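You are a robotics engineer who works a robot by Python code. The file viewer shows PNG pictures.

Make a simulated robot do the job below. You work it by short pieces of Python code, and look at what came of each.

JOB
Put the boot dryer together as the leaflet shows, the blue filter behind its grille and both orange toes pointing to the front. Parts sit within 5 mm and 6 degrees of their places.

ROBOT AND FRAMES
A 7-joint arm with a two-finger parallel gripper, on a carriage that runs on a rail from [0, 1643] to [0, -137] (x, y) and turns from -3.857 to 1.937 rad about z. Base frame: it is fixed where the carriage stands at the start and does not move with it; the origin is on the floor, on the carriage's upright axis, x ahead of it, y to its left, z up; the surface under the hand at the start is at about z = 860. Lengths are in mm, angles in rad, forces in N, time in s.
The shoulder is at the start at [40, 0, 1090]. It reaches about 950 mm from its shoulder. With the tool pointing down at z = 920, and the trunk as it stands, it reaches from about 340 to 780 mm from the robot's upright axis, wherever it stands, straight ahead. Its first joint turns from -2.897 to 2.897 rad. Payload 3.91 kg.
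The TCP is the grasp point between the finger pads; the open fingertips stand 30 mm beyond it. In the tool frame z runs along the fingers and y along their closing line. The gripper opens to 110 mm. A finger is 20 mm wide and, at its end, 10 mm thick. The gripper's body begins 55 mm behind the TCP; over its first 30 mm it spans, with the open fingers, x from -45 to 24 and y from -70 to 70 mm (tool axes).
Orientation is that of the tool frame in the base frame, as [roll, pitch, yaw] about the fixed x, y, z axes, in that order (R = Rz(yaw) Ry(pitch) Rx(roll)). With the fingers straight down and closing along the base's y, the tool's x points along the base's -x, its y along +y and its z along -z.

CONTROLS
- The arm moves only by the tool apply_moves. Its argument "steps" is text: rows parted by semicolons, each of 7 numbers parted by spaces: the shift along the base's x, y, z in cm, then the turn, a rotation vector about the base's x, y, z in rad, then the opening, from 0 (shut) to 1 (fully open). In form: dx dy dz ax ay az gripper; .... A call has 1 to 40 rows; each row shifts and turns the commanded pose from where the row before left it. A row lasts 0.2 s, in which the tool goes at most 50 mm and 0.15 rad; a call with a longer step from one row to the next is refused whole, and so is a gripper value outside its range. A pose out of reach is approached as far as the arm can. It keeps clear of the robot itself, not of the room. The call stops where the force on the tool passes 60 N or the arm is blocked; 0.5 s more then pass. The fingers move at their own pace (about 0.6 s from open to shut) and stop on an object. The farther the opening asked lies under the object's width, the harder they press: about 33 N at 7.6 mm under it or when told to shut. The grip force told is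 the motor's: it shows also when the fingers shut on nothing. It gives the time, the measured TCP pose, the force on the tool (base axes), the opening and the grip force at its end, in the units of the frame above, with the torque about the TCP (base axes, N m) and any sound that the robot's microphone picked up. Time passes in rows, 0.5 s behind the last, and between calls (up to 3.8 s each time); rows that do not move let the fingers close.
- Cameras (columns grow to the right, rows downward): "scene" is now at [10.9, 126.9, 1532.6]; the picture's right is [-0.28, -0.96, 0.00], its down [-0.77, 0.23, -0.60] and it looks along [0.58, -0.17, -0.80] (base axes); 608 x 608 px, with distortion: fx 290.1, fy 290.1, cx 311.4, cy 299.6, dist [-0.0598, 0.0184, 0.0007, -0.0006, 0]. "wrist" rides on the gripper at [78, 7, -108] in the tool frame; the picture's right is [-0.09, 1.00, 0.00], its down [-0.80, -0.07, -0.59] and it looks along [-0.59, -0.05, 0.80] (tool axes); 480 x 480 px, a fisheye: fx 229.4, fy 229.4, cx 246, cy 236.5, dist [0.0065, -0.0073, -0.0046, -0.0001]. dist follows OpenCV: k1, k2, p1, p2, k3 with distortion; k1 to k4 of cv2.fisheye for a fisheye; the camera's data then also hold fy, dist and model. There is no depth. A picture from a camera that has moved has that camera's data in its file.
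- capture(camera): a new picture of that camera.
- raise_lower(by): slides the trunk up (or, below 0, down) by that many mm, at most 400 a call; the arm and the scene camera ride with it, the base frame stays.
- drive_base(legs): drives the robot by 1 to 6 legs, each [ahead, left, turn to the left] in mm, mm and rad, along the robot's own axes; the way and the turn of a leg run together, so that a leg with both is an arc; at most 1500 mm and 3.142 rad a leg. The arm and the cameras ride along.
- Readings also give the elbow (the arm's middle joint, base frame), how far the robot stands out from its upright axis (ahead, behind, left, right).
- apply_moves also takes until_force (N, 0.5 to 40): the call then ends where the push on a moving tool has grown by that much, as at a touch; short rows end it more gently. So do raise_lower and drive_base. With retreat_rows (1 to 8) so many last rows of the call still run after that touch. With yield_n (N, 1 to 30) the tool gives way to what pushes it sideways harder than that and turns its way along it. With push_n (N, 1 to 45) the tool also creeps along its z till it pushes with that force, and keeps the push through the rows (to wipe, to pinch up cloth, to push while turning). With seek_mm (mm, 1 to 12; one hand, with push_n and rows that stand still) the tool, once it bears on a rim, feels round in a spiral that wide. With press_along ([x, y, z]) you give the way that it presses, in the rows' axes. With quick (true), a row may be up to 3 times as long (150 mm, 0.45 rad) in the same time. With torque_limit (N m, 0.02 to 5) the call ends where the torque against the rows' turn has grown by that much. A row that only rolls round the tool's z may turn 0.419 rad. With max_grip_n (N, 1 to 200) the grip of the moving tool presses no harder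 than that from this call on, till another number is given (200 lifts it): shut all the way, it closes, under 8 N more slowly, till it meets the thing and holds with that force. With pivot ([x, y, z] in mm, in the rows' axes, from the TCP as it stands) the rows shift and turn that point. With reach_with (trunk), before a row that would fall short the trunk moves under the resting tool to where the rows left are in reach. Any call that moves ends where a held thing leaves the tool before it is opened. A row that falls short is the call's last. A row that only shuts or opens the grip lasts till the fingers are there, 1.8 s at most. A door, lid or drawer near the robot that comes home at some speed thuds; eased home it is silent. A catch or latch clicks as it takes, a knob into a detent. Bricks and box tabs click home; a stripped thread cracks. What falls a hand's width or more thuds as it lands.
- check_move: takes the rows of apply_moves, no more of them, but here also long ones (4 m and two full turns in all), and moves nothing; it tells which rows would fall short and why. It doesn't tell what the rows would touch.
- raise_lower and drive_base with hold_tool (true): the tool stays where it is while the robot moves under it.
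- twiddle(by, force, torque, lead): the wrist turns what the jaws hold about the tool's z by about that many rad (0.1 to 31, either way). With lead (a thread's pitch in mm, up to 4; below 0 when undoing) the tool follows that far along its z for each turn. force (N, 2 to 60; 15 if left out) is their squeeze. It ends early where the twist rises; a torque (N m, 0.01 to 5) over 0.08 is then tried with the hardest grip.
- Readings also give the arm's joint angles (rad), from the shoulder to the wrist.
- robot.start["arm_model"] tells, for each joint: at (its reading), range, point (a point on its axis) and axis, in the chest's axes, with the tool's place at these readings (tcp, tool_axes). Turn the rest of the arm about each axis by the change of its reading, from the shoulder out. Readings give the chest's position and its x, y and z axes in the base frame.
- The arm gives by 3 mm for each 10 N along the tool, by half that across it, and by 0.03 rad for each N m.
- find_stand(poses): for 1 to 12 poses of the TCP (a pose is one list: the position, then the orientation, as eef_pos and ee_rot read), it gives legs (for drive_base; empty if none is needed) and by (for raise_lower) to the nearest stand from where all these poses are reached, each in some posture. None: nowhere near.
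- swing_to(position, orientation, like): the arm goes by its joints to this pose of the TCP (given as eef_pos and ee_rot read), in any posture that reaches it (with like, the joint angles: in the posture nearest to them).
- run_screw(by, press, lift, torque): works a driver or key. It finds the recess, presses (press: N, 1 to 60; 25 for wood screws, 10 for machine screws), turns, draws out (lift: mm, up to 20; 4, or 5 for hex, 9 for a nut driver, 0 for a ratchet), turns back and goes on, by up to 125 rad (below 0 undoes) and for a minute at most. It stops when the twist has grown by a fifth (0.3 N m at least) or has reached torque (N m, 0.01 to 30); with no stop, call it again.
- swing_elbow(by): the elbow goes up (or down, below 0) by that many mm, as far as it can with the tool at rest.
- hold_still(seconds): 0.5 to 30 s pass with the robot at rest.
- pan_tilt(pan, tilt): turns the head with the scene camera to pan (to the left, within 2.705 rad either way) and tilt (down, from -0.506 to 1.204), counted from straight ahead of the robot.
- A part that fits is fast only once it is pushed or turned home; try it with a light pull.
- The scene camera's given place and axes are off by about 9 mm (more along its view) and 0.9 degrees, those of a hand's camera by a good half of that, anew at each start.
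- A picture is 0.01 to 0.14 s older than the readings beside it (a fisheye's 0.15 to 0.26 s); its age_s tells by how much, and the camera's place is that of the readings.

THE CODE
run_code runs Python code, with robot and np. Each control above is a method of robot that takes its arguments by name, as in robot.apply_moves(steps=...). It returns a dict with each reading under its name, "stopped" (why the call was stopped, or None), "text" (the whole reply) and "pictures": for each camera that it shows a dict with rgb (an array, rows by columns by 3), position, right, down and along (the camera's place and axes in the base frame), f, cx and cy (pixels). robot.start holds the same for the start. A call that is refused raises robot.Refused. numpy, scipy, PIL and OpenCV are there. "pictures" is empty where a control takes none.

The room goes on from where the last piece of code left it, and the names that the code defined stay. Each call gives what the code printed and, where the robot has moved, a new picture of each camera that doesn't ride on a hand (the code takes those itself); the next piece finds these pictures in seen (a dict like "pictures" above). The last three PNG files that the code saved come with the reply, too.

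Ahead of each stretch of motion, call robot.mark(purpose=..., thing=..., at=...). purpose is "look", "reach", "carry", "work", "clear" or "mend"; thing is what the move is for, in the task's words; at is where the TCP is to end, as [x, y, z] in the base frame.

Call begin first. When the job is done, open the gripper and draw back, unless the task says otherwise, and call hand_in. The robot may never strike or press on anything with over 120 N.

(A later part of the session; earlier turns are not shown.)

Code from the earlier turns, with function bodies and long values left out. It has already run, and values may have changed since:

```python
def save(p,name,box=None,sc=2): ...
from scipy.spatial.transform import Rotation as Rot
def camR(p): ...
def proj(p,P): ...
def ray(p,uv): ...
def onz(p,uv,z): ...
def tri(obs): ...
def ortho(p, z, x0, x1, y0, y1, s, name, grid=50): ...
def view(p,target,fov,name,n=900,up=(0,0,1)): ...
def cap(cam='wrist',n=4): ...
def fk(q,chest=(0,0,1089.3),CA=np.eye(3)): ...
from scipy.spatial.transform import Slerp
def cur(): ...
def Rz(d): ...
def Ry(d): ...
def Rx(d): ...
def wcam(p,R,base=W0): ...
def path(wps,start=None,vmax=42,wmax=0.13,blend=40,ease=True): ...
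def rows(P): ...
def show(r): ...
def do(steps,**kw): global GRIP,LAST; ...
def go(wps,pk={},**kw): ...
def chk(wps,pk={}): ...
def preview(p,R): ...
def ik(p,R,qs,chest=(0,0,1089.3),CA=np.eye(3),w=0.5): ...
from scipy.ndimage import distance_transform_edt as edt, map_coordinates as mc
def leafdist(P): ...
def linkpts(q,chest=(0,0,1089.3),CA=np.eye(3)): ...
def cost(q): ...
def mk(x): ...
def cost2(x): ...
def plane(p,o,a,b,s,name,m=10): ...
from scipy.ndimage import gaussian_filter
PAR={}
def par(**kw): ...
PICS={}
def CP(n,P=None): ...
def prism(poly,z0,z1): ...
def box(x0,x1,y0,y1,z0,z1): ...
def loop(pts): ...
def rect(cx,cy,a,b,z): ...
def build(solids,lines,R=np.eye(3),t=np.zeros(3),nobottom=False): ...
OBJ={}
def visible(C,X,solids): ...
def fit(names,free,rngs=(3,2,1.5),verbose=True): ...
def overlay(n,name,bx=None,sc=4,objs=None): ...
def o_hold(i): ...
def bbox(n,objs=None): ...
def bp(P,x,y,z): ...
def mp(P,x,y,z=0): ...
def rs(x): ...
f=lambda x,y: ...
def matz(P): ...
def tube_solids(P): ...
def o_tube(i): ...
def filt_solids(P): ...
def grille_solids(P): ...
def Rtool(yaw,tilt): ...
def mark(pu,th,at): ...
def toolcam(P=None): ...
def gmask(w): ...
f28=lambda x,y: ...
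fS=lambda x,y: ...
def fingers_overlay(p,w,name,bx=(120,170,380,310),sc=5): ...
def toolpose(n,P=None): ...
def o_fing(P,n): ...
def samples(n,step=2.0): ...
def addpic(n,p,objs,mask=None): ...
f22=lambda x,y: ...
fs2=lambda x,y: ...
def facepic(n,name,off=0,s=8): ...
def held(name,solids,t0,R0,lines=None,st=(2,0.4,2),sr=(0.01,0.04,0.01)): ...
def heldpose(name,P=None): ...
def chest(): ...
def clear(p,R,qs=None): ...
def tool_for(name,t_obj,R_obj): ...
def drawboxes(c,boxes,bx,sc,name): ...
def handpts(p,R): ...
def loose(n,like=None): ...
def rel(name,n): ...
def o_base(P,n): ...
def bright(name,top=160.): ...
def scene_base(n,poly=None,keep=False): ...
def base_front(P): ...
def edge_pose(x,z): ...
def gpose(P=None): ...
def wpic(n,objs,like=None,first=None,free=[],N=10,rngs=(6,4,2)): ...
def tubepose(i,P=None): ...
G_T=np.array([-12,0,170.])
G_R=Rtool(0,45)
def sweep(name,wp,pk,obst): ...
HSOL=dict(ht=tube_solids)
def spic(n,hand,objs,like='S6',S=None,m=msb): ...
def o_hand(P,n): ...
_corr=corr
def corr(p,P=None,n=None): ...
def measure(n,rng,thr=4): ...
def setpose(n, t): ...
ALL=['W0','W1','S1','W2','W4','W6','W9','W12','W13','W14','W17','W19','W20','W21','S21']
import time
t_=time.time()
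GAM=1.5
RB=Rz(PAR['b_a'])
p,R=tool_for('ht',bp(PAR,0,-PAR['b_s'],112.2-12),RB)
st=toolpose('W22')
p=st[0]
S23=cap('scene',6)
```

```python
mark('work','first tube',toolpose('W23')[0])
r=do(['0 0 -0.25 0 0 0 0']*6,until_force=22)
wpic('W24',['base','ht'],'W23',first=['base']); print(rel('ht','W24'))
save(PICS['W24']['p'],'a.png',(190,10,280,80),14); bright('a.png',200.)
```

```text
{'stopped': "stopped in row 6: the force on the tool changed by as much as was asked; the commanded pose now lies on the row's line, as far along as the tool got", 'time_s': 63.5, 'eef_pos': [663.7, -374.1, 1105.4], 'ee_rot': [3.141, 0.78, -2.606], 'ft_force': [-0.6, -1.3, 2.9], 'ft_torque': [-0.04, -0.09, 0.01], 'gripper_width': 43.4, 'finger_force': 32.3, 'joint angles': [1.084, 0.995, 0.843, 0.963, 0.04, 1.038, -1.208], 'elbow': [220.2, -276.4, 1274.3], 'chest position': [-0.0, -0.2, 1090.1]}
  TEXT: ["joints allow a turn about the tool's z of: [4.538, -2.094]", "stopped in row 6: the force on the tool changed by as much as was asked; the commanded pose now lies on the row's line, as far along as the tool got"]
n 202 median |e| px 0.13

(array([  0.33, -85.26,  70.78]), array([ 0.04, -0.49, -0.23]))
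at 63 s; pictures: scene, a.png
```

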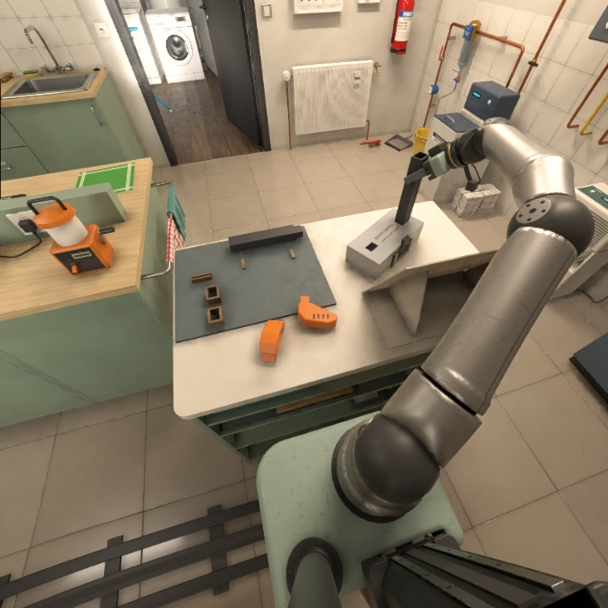

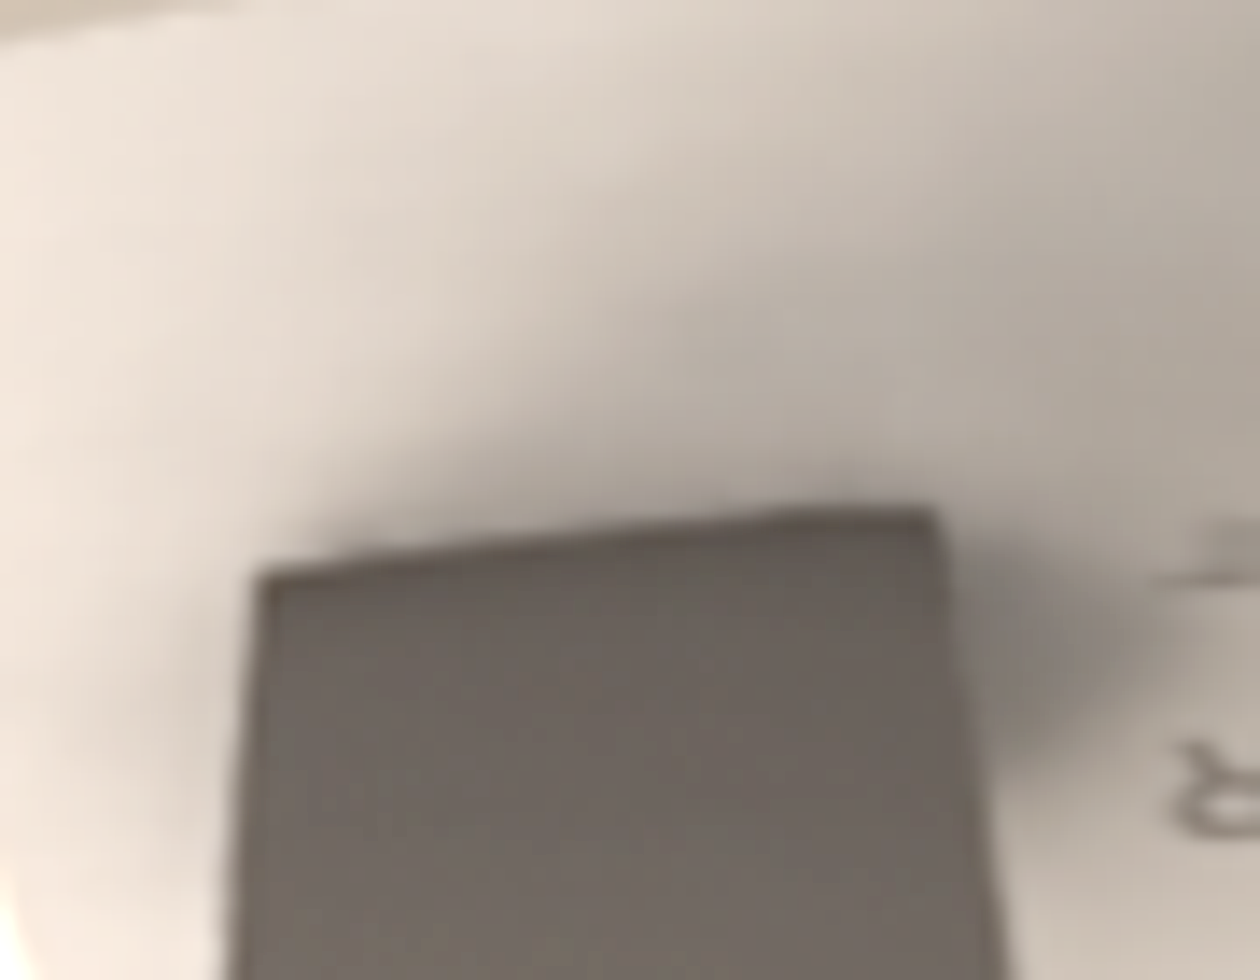

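```python
mark('work','first tube',toolpose('W24')[0])
r=do(['0 0 0.125 0 0 0 0']*4,until_force=7)
wpic('W25',['base','ht'],'W24',first=['base'],N=5); print(rel('ht','W25'))
```

```text
{'stopped': None, 'time_s': 64.6, 'eef_pos': [663.9, -374.2, 1109.7], 'ee_rot': [3.14, 0.777, -2.607], 'ft_force': [-0.5, -0.5, -0.3], 'ft_torque': [-0.01, 0.01, 0.0], 'gripper_width': 43.4, 'finger_force': 32.4, 'joint angles': [1.08, 0.993, 0.843, 0.953, 0.04, 1.049, -1.203], 'elbow': [220.6, -281.1, 1272.4], 'chest position': [0.1, -0.2, 1090.2]}
  TEXT: ["joints allow a turn about the tool's z of: [4.538, -2.094]"]
n 219 median |e| px 0.24

(array([  0.13, -84.95,  72.65]), array([ 0.17, -0.5 , -0.2 ]))
at 65 s; pictures: scene
```

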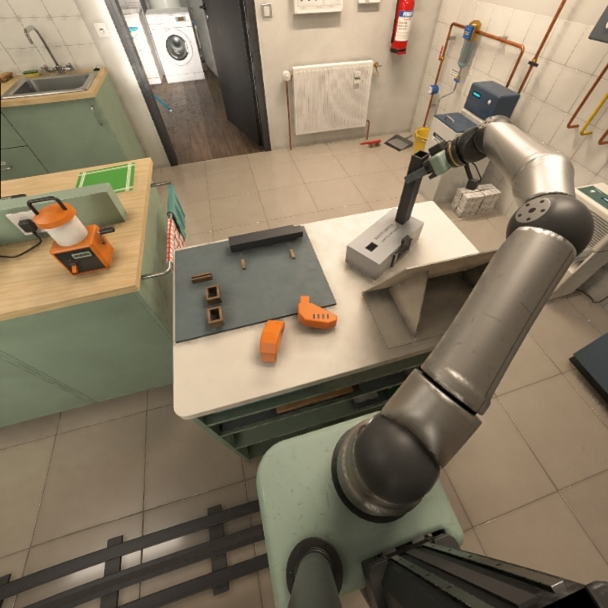

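```python
mark('work','first tube',toolpose('W24')[0])
r=do(['0 0 -0.4 0 0 0 0']*7,until_force=38)
wpic('W26',['base','ht'],'W24',first=['base'],N=8); print(rel('ht','W26'))
save(PICS['W26']['p'],'a.png',(190,10,280,80),14); bright('a.png',200.)
```

```text
{'stopped': None, 'time_s': 66.5, 'eef_pos': [662.9, -372.9, 1100.6], 'ee_rot': [-3.137, 0.797, -2.606], 'ft_force': [0.3, 0.0, 32.9], 'ft_torque': [0.24, -0.01, 0.01], 'gripper_width': 43.4, 'finger_force': 32.6, 'joint angles': [1.096, 1.004, 0.85, 0.984, 0.052, 1.011, -1.225], 'elbow': [217.8, -283.0, 1274.6], 'chest position': [-2.0, 0.9, 1089.6]}
  TEXT: ["joints allow a turn about the tool's z of: [4.538, -2.094]"]
n 202 median |e| px 0.25

(array([  2.33, -84.27,  65.59]), array([-0.13, -1.51, -0.47]))
at 66 s; pictures: scene, a.png
```

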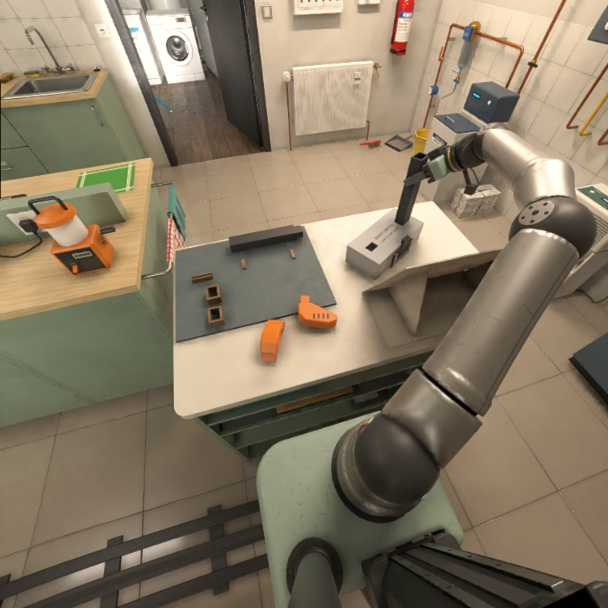

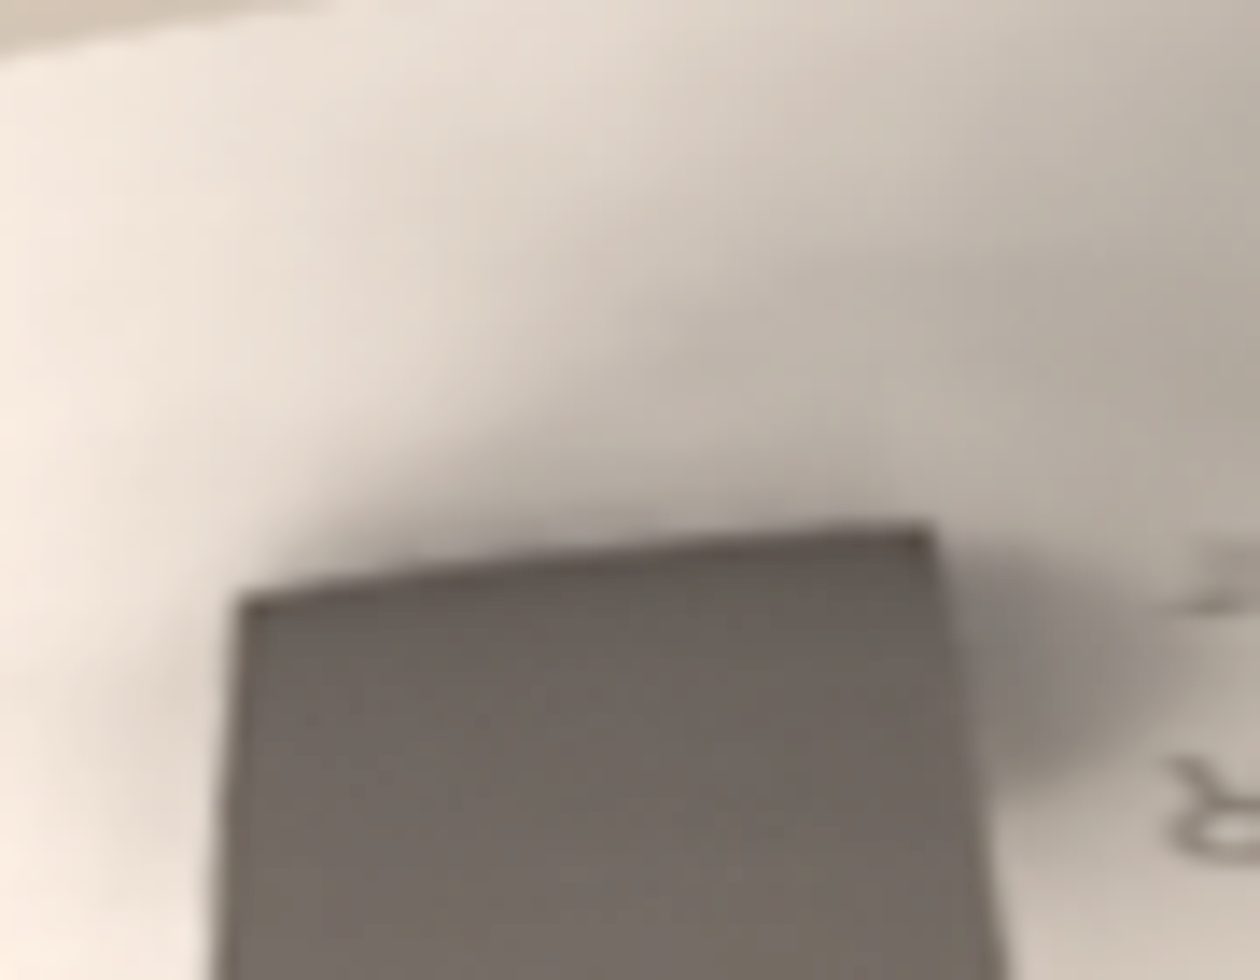

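```python
mark('clear','first tube',toolpose('W24')[0])
r=do(['0 0 0.6 0 0 0 0','0 0 0.6 0 0 0 0','0 0 0.5 0 0 0 0'])
if abs(r['ft_force'][2])<8: r=do('0 0 0 0 0 0 0.6')
wpic('W27',['base'],'W24',N=6); S27=cap('scene',6); save(S27,'a.png',(335,130,480,285),7); save(PICS['W27']['p'],'b.png',None,2)
tt,Rt=tubepose(2); pg=tt+Rt@G_T; Rg=Rt@G_R; pre=pg+[0,25,62]
pins=bp(PAR,0,PAR['b_s'],PAR['b_H']+40)+RB@G_T; Rins=RB@G_R
def pose6(p,R): return [float(v) for v in np.r_[p,Rot.from_matrix(R).as_euler('xyz')]]
print(robot.find_stand(poses=[pose6(pg,Rg),pose6(pre,Rg),pose6(pins,Rins),pose6(pins+[0,0,25],Rins)])['text'])
for yc in (180,210,240,270):
    print(yc,[ (lambda s:(s[0].round(2)[3],round(s[1],1)))(ik(p,R,np.array(q),(0,yc,1090),w=1)) for p,R,q in ((pg,Rg,[0,1.4,0.3,0.4,-1,1.5,-.8]),(pre,Rg,[0,1.4,0.3,0.4,-1,1.5,-.8]),(pins+[0,0,25],Rins,[1.1,1,.8,.9,0,1,-1.2]))])
```

```text
{'stopped': None, 'time_s': 67.4, 'eef_pos': [664.6, -374.0, 1100.1], 'ee_rot': [3.138, 0.793, -2.608], 'ft_force': [1.0, 0.9, 0.3], 'ft_torque': [0.24, -0.37, 0.02], 'gripper_width': 43.4, 'finger_force': 32.2, 'joint angles': [1.091, 1.002, 0.848, 0.974, 0.051, 1.025, -1.222], 'elbow': [221.0, -281.8, 1273.8], 'chest position': [-1.3, 0.5, 1088.8]}
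  TEXT: ["joints allow a turn about the tool's z of: [4.538, -2.094]"]
{'stopped': None, 'time_s': 68.0, 'eef_pos': [664.2, -373.3, 1098.7], 'ee_rot': [3.138, 0.781, -2.607], 'ft_force': [0.3, 0.9, -0.1], 'ft_torque': [-0.02, -0.03, -0.02], 'gripper_width': 66.3, 'finger_force': 0.1, 'joint angles': [1.086, 1.002, 0.841, 0.97, 0.045, 1.03, -1.216], 'elbow': [218.6, -283.4, 1275.4], 'chest position': [-1.2, 0.5, 1089.1]}
  TEXT: ['mean force: [0.59, 0.21, 0.13]', "joints allow a turn about the tool's z of: [4.538, -2.094]"]
n 160 median |e| px 0.21

legs: None
by: None
180 [(np.float64(0.5), np.float64(0.0)), (np.float64(0.43), np.float64(0.0)), (np.float64(1.08), np.float64(0.0))]
210 [(np.float64(0.56), np.float64(0.0)), (np.float64(0.53), np.float64(0.0)), (np.float64(0.93), np.float64(0.0))]
240 [(np.float64(0.6), np.float64(0.0)), (np.float64(0.58), np.float64(0.0)), (np.float64(0.73), np.float64(0.0))]
270 [(np.float64(0.62), np.float64(0.0)), (np.float64(0.62), np.float64(0.0)), (np.float64(0.37), np.float64(0.0))]
at 68 s; pictures: scene, a.png, b.png
```

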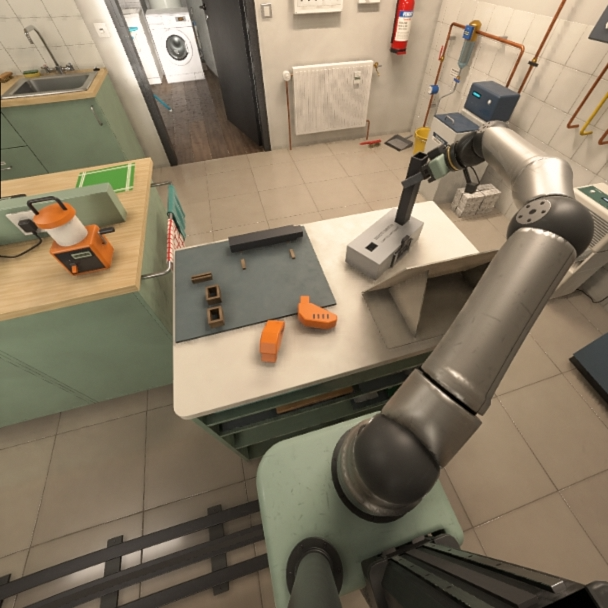

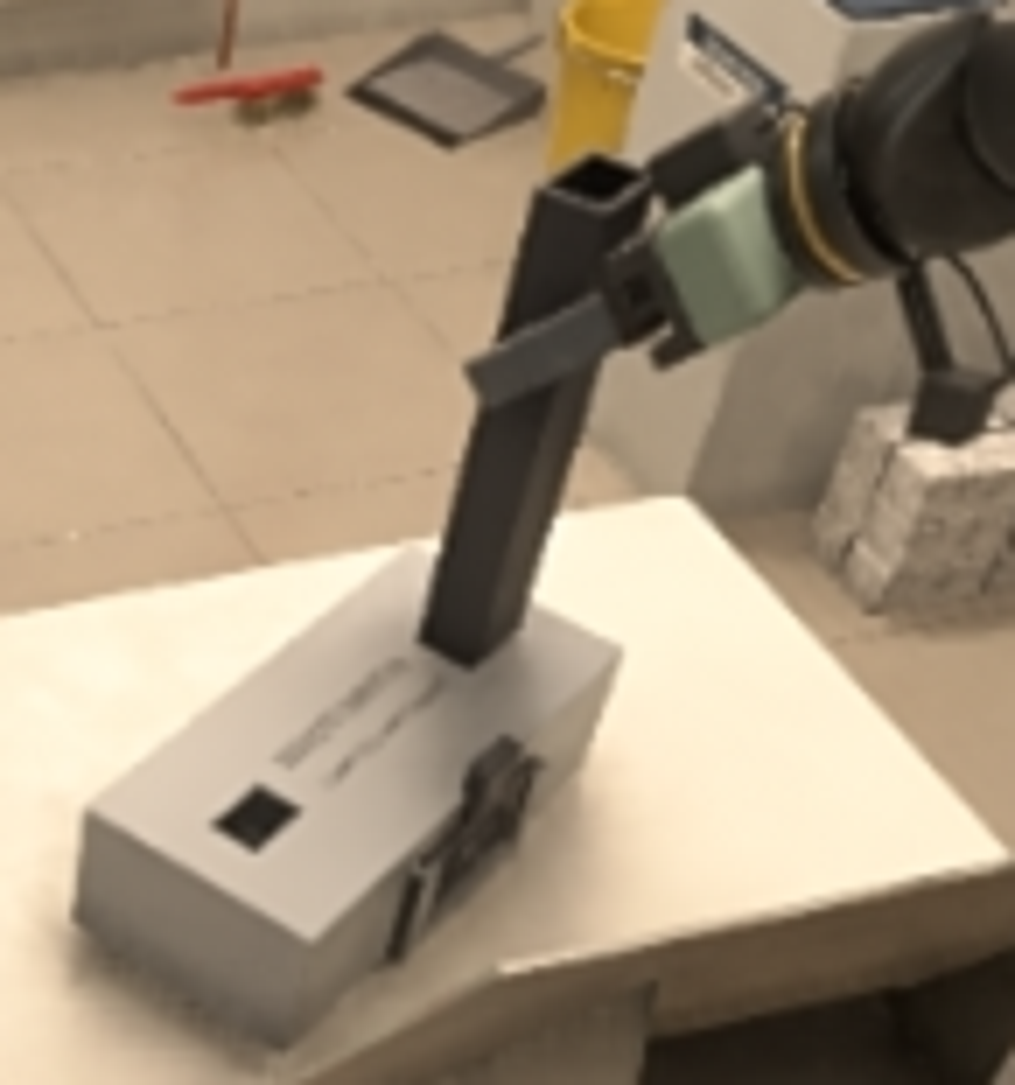

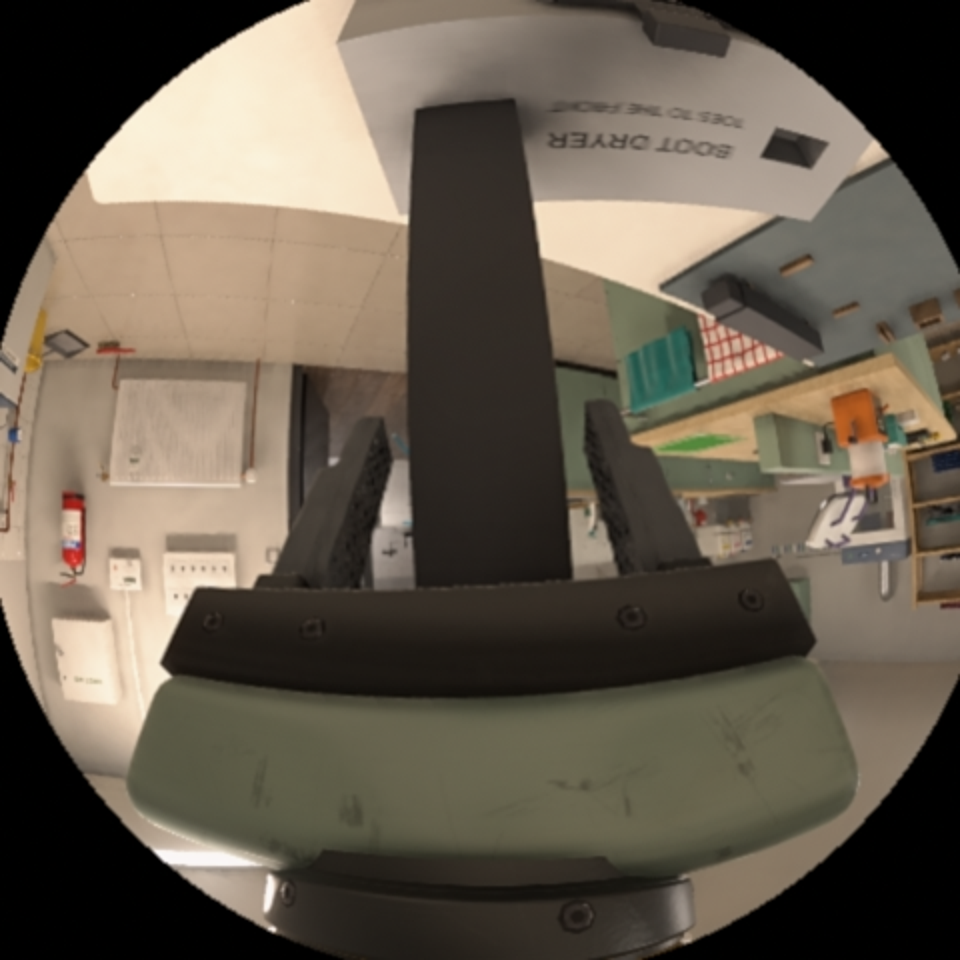

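```python
print(robot.find_stand(poses=[pose6(pg,Rg),pose6(pre,Rg)])['text'])
st=toolpose('W27'); back=st[0]-130*st[1][:,2]; sh=np.array([0,-220,0])
mid=Slerp([0,1],Rot.from_matrix([Rg,Rins]))(0.8).as_matrix()
wp=[(back,None,0.6),(pre+sh,Rg,0.57),(pg+sh,),(pg+sh+[-3,0,55],),(np.array([630,-30,1172])+sh,mid),(pins+sh+[0,0,25],Rins),(pins+sh-[0,0,45],)]
r=chk(wp,dict(start=st,vmax=60,wmax=0.2))
```

```text
legs: None
by: None
27 rows
every row is in reach
at 68 s; pictures: scene
```

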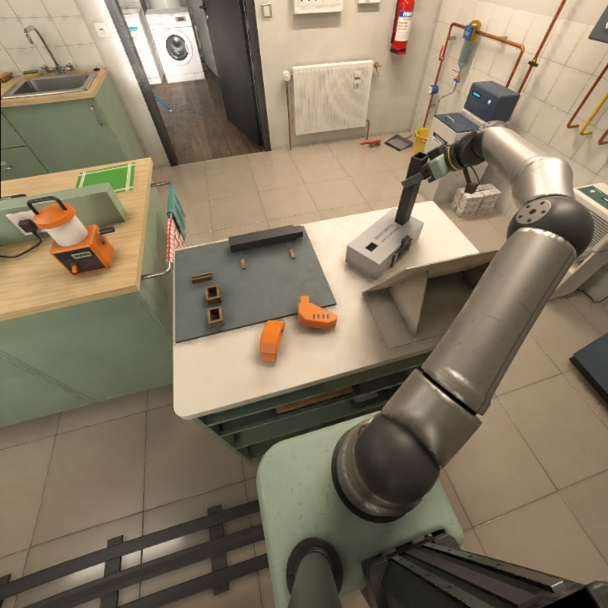

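```python
mark('clear','first tube',back)
go([(back,None,0.6)],dict(start=st,vmax=35))
mark('reach','second tube',pg)
r=robot.drive_base(legs=[[0,220,0]]); LAST=r; show(r); print(r['robot x, y, heading'])
if not r['stopped']:
    wp=[(pre,Rg,0.56)]
    if 'every row' in chk(wp+[(pg,)])['text']:
        go(wp)
        wpic('W28',['mat','t2','fing'],None,rngs=(8,5,3,2)); print(toolpose('W28')[0]-pre)
        overlay('W28','a.png',(0,0,480,340),2.8)
```

```text
{'stopped': None, 'time_s': 69.7, 'eef_pos': [584.7, -422.3, 1193.7], 'ee_rot': [3.138, 0.781, -2.607], 'ft_force': [0.2, 0.4, -0.2], 'ft_torque': [-0.02, 0.04, -0.02], 'gripper_width': 66.3, 'finger_force': 0.1, 'joint angles': [1.232, 0.881, 0.874, 0.925, 0.094, 1.244, -1.237], 'elbow': [170.3, -282.9, 1313.8], 'chest position': [-1.3, 0.4, 1089.2]}
  TEXT: ["joints allow a turn about the tool's z of: [4.538, -2.094]"]
{'stopped': None, 'time_s': 71.5, 'eef_pos': [585.5, -204.1, 1192.0], 'ee_rot': [3.138, 0.778, -2.606], 'ft_force': [0.5, 0.7, 0.5], 'ft_torque': [0.03, -0.01, -0.01], 'gripper_width': 66.3, 'finger_force': 0.0, 'joint angles': [1.232, 0.881, 0.874, 0.925, 0.094, 1.244, -1.237], 'elbow': [169.2, -66.1, 1309.9], 'chest position': [-1.0, 216.8, 1089.6]}
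[1.0, 219.6, 0.004]
17 rows
every row is in reach
{'stopped': None, 'time_s': 75.4, 'eef_pos': [766.9, 168.1, 965.6], 'ee_rot': [3.138, -0.782, -1.57], 'ft_force': [-0.3, 1.0, -0.5], 'ft_torque': [-0.01, 0.01, 0.02], 'gripper_width': 63.5, 'finger_force': 0.1, 'joint angles': [-0.066, 1.288, 0.236, 0.534, -0.997, 1.538, -1.269], 'elbow': [413.9, 253.5, 1159.7], 'chest position': [-0.5, 217.3, 1090.1]}
  TEXT: ["joints allow a turn about the tool's z of: [4.363, -1.745]"]
n 291 median |e| px 0.26

[0.86557189 1.28586427 1.14576572]
at 75 s; pictures: scene, a.png
```

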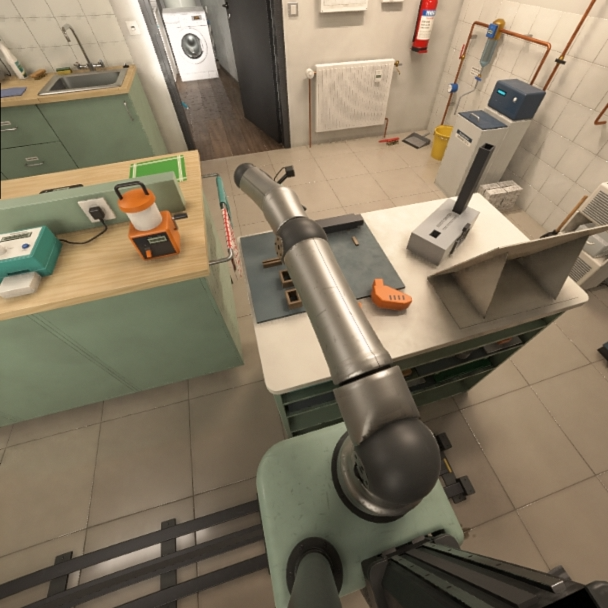

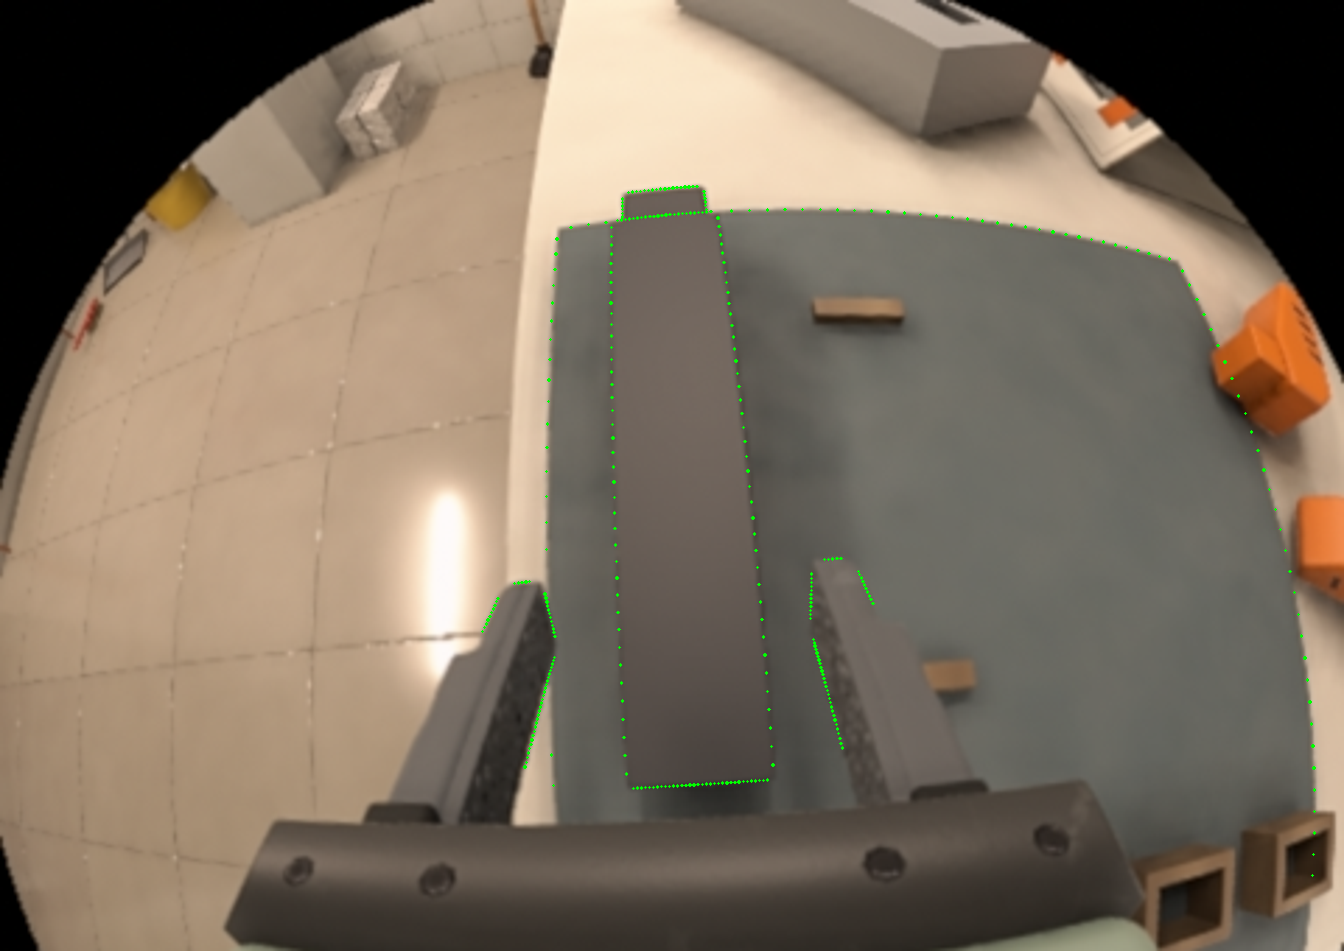

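```python
st=toolpose('W28')
mark('reach','second tube',pg)
go([(pg+[0,0,1],Rg,0.56)],dict(start=st,vmax=20))
wpic('W29',['mat','t2','fing'],'W28'); e=toolpose('W29')[0]-pg; print(e)
overlay('W29','a.png',(0,0,480,340),2.8)
st=toolpose('W29'); t0=st[1].T@(tt-st[0]); t0[1]=0; print(t0,Rot.from_matrix(st[1].T@Rt@G_R).as_rotvec())
held('hu',tube_solids,t0,G_R.T,st=(1,2,1),sr=(0.01,0.01,0.01)); HSOL['hu']=tube_solids
def stand(name,s):
    par(**{name+'_x':(0,0.7),name+'_y':(0,0.7),name+'_z':(0,1.5),name+'_a':(0,1.5),name+'_rx':(0,0.3),name+'_ry':(0,0.3)})
    def pose(P=None):
        P=P or PAR
        return bp(P,P[name+'_x'],s*P['b_s']+P[name+'_y'],P['b_H']+P[name+'_z']),Rz(P['b_a']+P[name+'_a'])@Ry(P[name+'_ry'])@Rx(P[name+'_rx'])
    def o(P,n):
        t,R=pose(P); return build(tube_solids(P)[:1],rect(0,0,P['t_it'],P['t_iw'],P['t_L']),R,t)
    OBJ[name]=o; return pose
par(t_it=(24.7,0.7),t_iw=(36.7,0.7))
poseR=stand('uR',-1); poseL=stand('uL',1)
RB=Rz(PAR['b_a']); p,R=tool_for('hu',bp(PAR,0,PAR['b_s'],PAR['b_H']+24+14),RB); print(p)
mid=Slerp([0,1],Rot.from_matrix([st[1],R]))(0.72).as_matrix()
wp=[(st[0]+[-6,0,55],None,0),(np.array([640,-20,1165]),mid,0),(p+[0,0,30],R,0),(p,R,0)]; pk=dict(start=st,vmax=36,wmax=0.12,blend=70)
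o=sweep('hu',wp,pk,['base','uR']); r=chk(wp,pk)
```

```text
{'stopped': None, 'time_s': 76.9, 'eef_pos': [765.9, 140.9, 903.5], 'ee_rot': [3.138, -0.782, -1.57], 'ft_force': [0.0, -0.5, -0.4], 'ft_torque': [-0.01, 0.0, -0.02], 'gripper_width': 63.5, 'finger_force': 0.2, 'joint angles': [-0.031, 1.351, 0.213, 0.578, -0.998, 1.436, -1.216], 'elbow': [419.5, 239.4, 1135.8], 'chest position': [-0.6, 217.3, 1090.1]}
  TEXT: ["joints allow a turn about the tool's z of: [4.363, -1.745]"]
n 231 median |e| px 0.25

[-0.02621969 -1.38214697  0.24265786]
[111.27177614   0.         127.2819033 ] [0.00252602 0.00551625 0.00040961]
[ 577.33863222 -229.40553185 1139.33666727]
['zmin', 'base', 'uR', 'leaf', 'linkleaf', 'ikerr']
[[875 892 922 932 934 935 936 938 940 944 950 956 964 970 974 975 974 973 974 975 964 947]
 [168 166 160 141 119 100  82  67  54  43  40  41  44  42  44  43  41  40  41  43  31  14]
 [213 212 211 203 195 196 197 200 203 207 212 217 221 220 215 204 188 171 155 138 127 127]
 [289 288 287 273 254 237 223 210 198 189 182 178 175 170 164 155 146 140 137 126 109 101]
 [389 389 386 378 367 358 351 345 341 337 332 326 318 305 290 271 252 236 223 209 191 179]
 [  0   0   0   0   0   0   0   0   0   0   0   0   0   0   0   0   0   0   0   0   0   0]]
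21 rows
every row is in reach
at 77 s; pictures: scene, a.png
```

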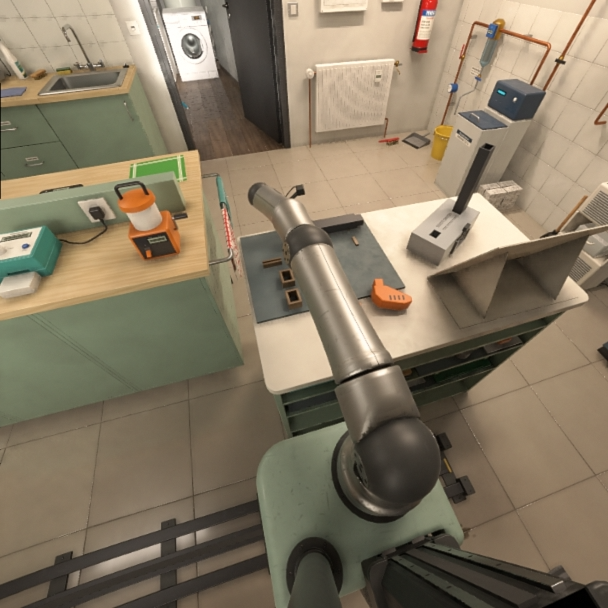

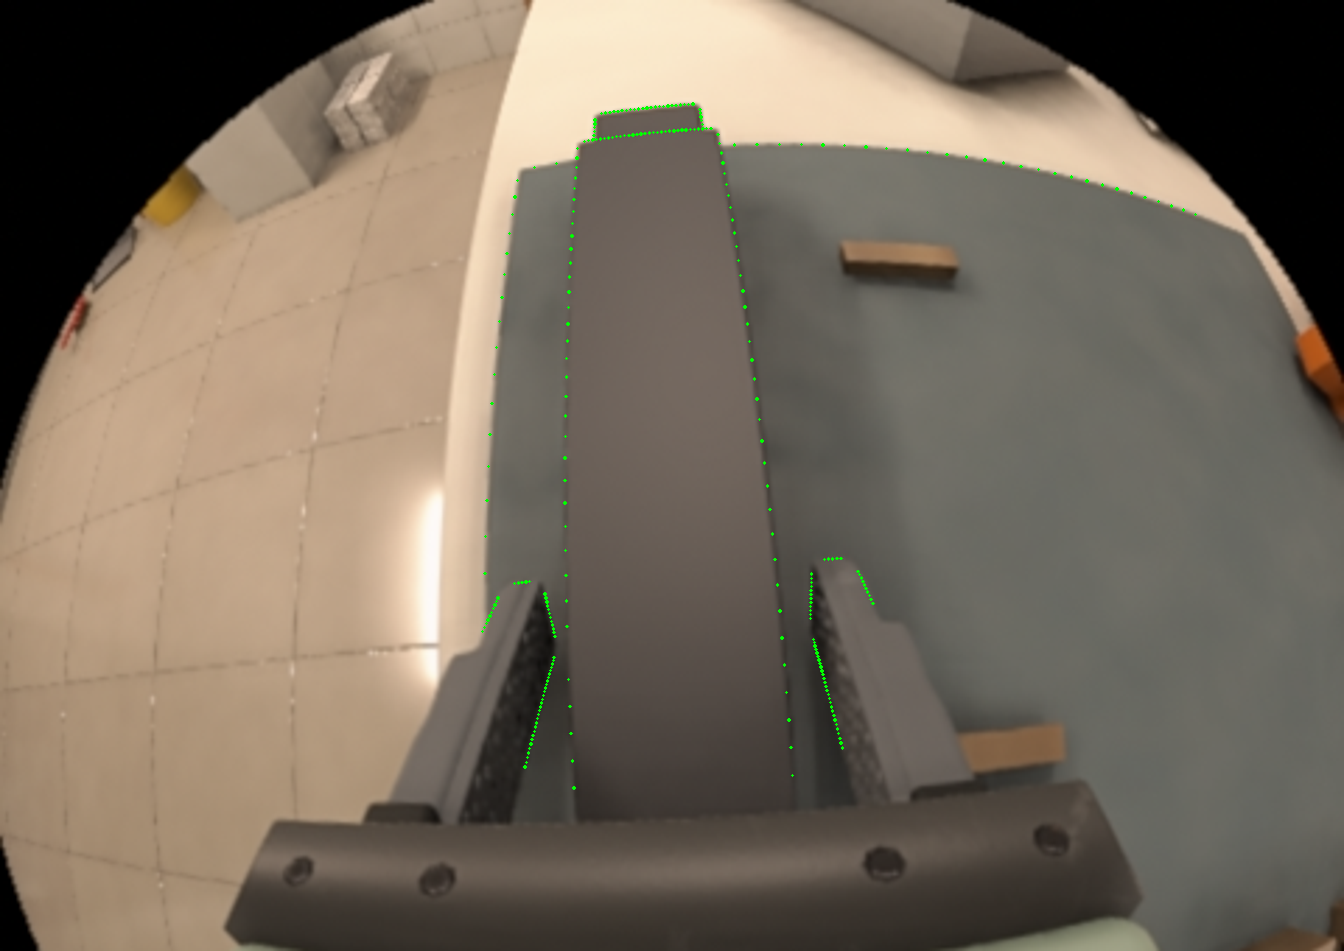

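```python
r=do('0 0 0 0 0 0 0')
if 39<r['gripper_width']<46:
    mark('carry','second tube',p-[0,0,38])
    go(wp,pk)
    wpic('W30',['base','front','hu','uR'],None,first=['base','front'],free=['hu_']); fit(['W30'],['hu_'],(5,3,1.5)); print(rel('hu','W30'))
    msc=np.ones((608,608),np.uint8)
    spic('S30','W30',['base'],m=msc); fit(['S30'],['S30_'],(3,2),False); PICS['S30']['objs']=['base','hu','hand','uR']
    fit(['W30','S30'],['W30_','S30_','hu_'],(2,1.5)); print(rel('hu','W30'),RB.T@(toolpose('W30')[0]-PICS['W30']['tool'][0]))
    overlay('W30','a.png',(20,0,380,300),3.6); overlay('W30','b.png',(190,10,280,80),14); overlay('S30','c.png',(390,120,520,280),7)
```

```text
{'stopped': None, 'time_s': 77.8, 'eef_pos': [766.0, 140.4, 903.8], 'ee_rot': [-3.138, -0.784, -1.572], 'ft_force': [0.4, -0.8, 2.2], 'ft_torque': [0.1, -0.04, -0.01], 'gripper_width': 43.5, 'finger_force': 32.3, 'joint angles': [-0.031, 1.346, 0.209, 0.592, -1.002, 1.428, -1.21], 'elbow': [420.2, 238.3, 1140.7], 'chest position': [-0.7, 217.3, 1090.1]}
  TEXT: ['mean force: [-0.05, 0.02, 1.13]', "joints allow a turn about the tool's z of: [4.363, -1.745]"]
{'stopped': None, 'time_s': 82.5, 'eef_pos': [577.1, -231.7, 1138.5], 'ee_rot': [-3.132, 0.778, -2.6], 'ft_force': [-0.5, -0.4, -1.3], 'ft_torque': [0.02, -0.01, 0.0], 'gripper_width': 43.5, 'finger_force': 33.2, 'joint angles': [1.244, 0.932, 0.799, 0.955, 0.138, 1.19, -1.346], 'elbow': [166.0, -75.2, 1294.9], 'chest position': [-0.6, 217.2, 1090.0]}
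  TEXT: ["joints allow a turn about the tool's z of: [4.538, -1.92]"]
n 421 median |e| px 0.23
hu_t0=-0.8104(0.35), hu_r0=-0.00533(0.0065), hu_t1=1.126(0.17), hu_r1=-0.000163(0.006), hu_t2=-0.3127(0.8), hu_r2=0.003738(0.0069)
n 423 median |e| px 0.25
hu_t0=-0.849(0.35), hu_r0=-0.004831(0.0065), hu_t1=1.106(0.16), hu_r1=0.0004614(0.0059), hu_t2=-0.3928(0.79), hu_r2=0.00419(0.0069)
(array([ -2.49,  83.68, 111.32]), array([-0.18,  0.37, -0.38]))
n 691 median |e| px 0.23
hu_t0=0.5339(0.38), hu_r0=-0.006058(0.0059), hu_t1=1.127(0.16), hu_r1=-0.006944(0.0033), hu_t2=1.233(0.49), hu_r2=0.001174(0.0061)
(array([ -2.4 ,  83.73, 108.96]), array([-0.33, -0.1 , -0.2 ])) [-0.62084956  1.42360998  0.49803528]
at 82 s; pictures: scene, a.png, b.png, c.png
```

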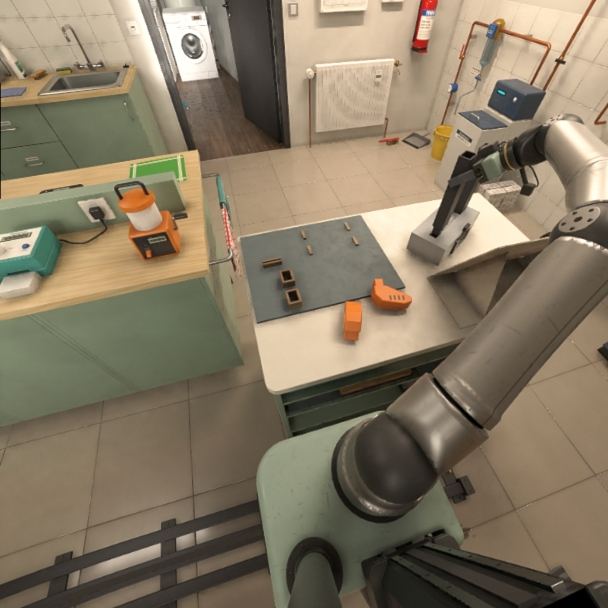

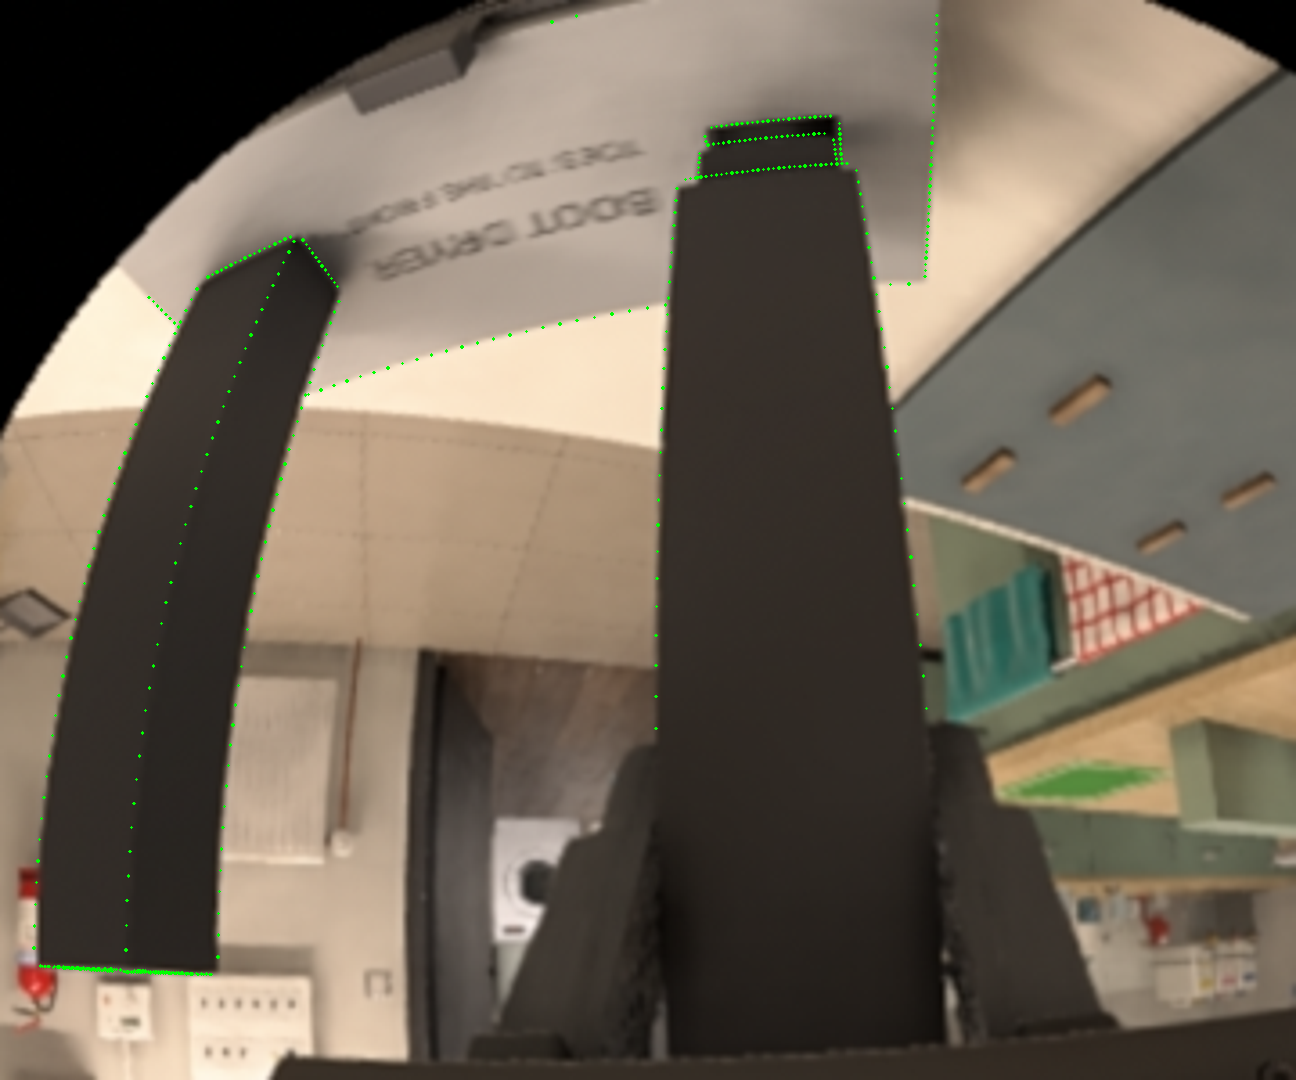

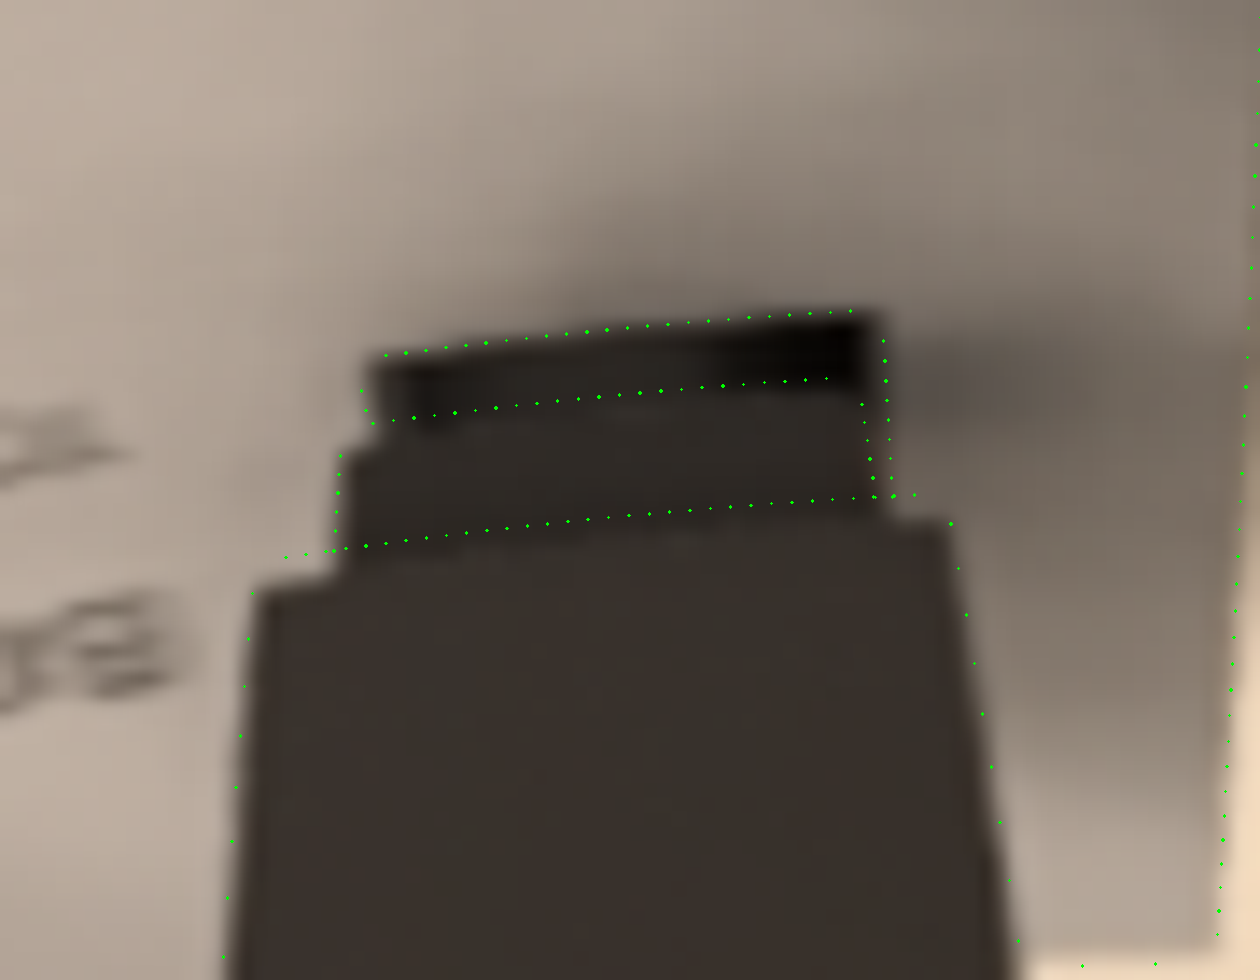

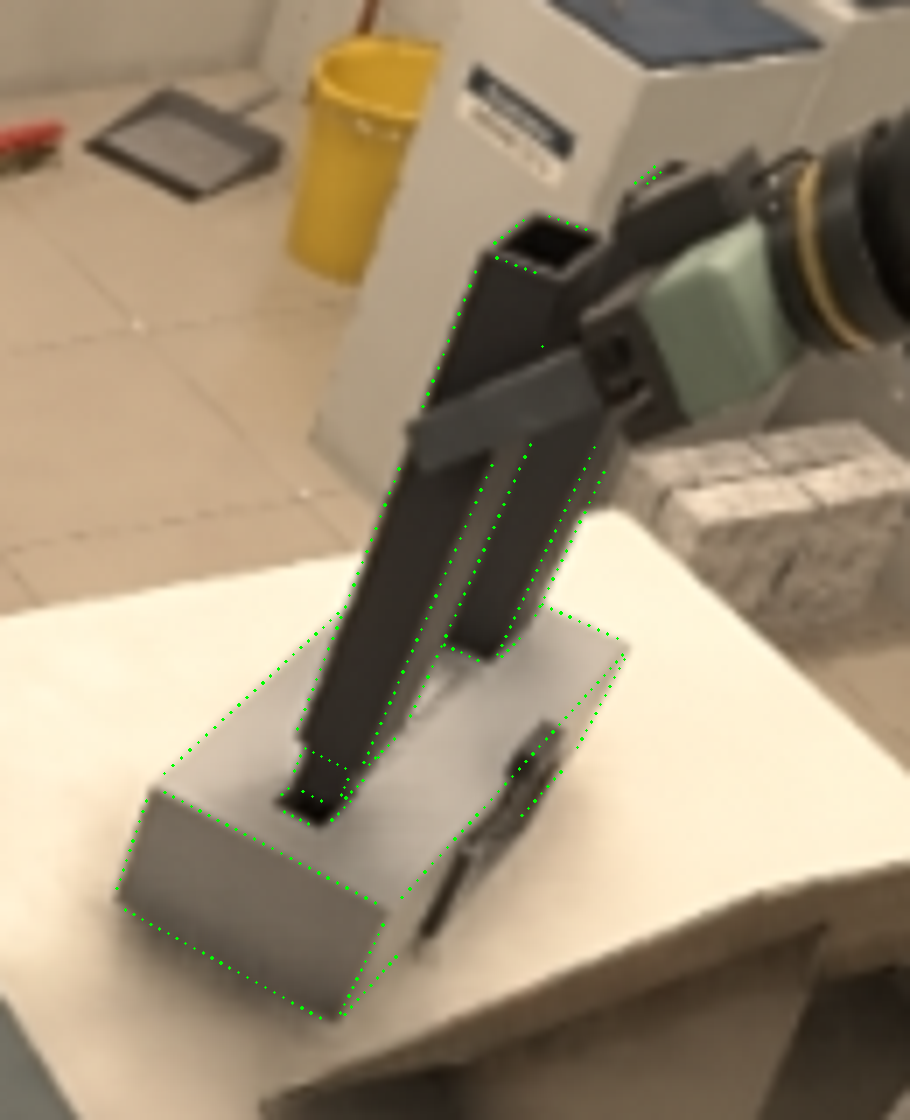

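```python
st=toolpose('W30'); p,R=tool_for('hu',bp(PAR,-0.3,PAR['b_s'],109-10),RB); print(RB.T@(p-st[0]))
mark('carry','second tube',p-[0,0,28])
go([(p,R,0)],dict(start=st,vmax=5),until_force=4)
wpic('W31',['base','hu','uR'],'W30',first=['base','uR']); print(rel('hu','W31'))
overlay('W31','a.png',(190,10,280,80),14); bright('a.png',200.); save(cap('scene',6),'b.png',(418,210,458,245),25)
```

```text
[ 2.38938134  0.20181198 -9.93472641]
{'stopped': None, 'time_s': 83.8, 'eef_pos': [578.8, -229.2, 1127.0], 'ee_rot': [3.14, 0.776, -2.604], 'ft_force': [0.2, 0.0, -0.6], 'ft_torque': [-0.05, 0.0, -0.02], 'gripper_width': 43.5, 'finger_force': 33.0, 'joint angles': [1.243, 0.944, 0.798, 0.965, 0.138, 1.182, -1.353], 'elbow': [170.3, -77.3, 1290.0], 'chest position': [-0.5, 217.3, 1090.0]}
  TEXT: ["joints allow a turn about the tool's z of: [4.712, -1.92]"]
n 354 median |e| px 0.23

(array([-0.53, 85.61, 96.4 ]), array([0.34, 0.1 , 0.2 ]))
at 84 s; pictures: scene, a.png, b.png
```

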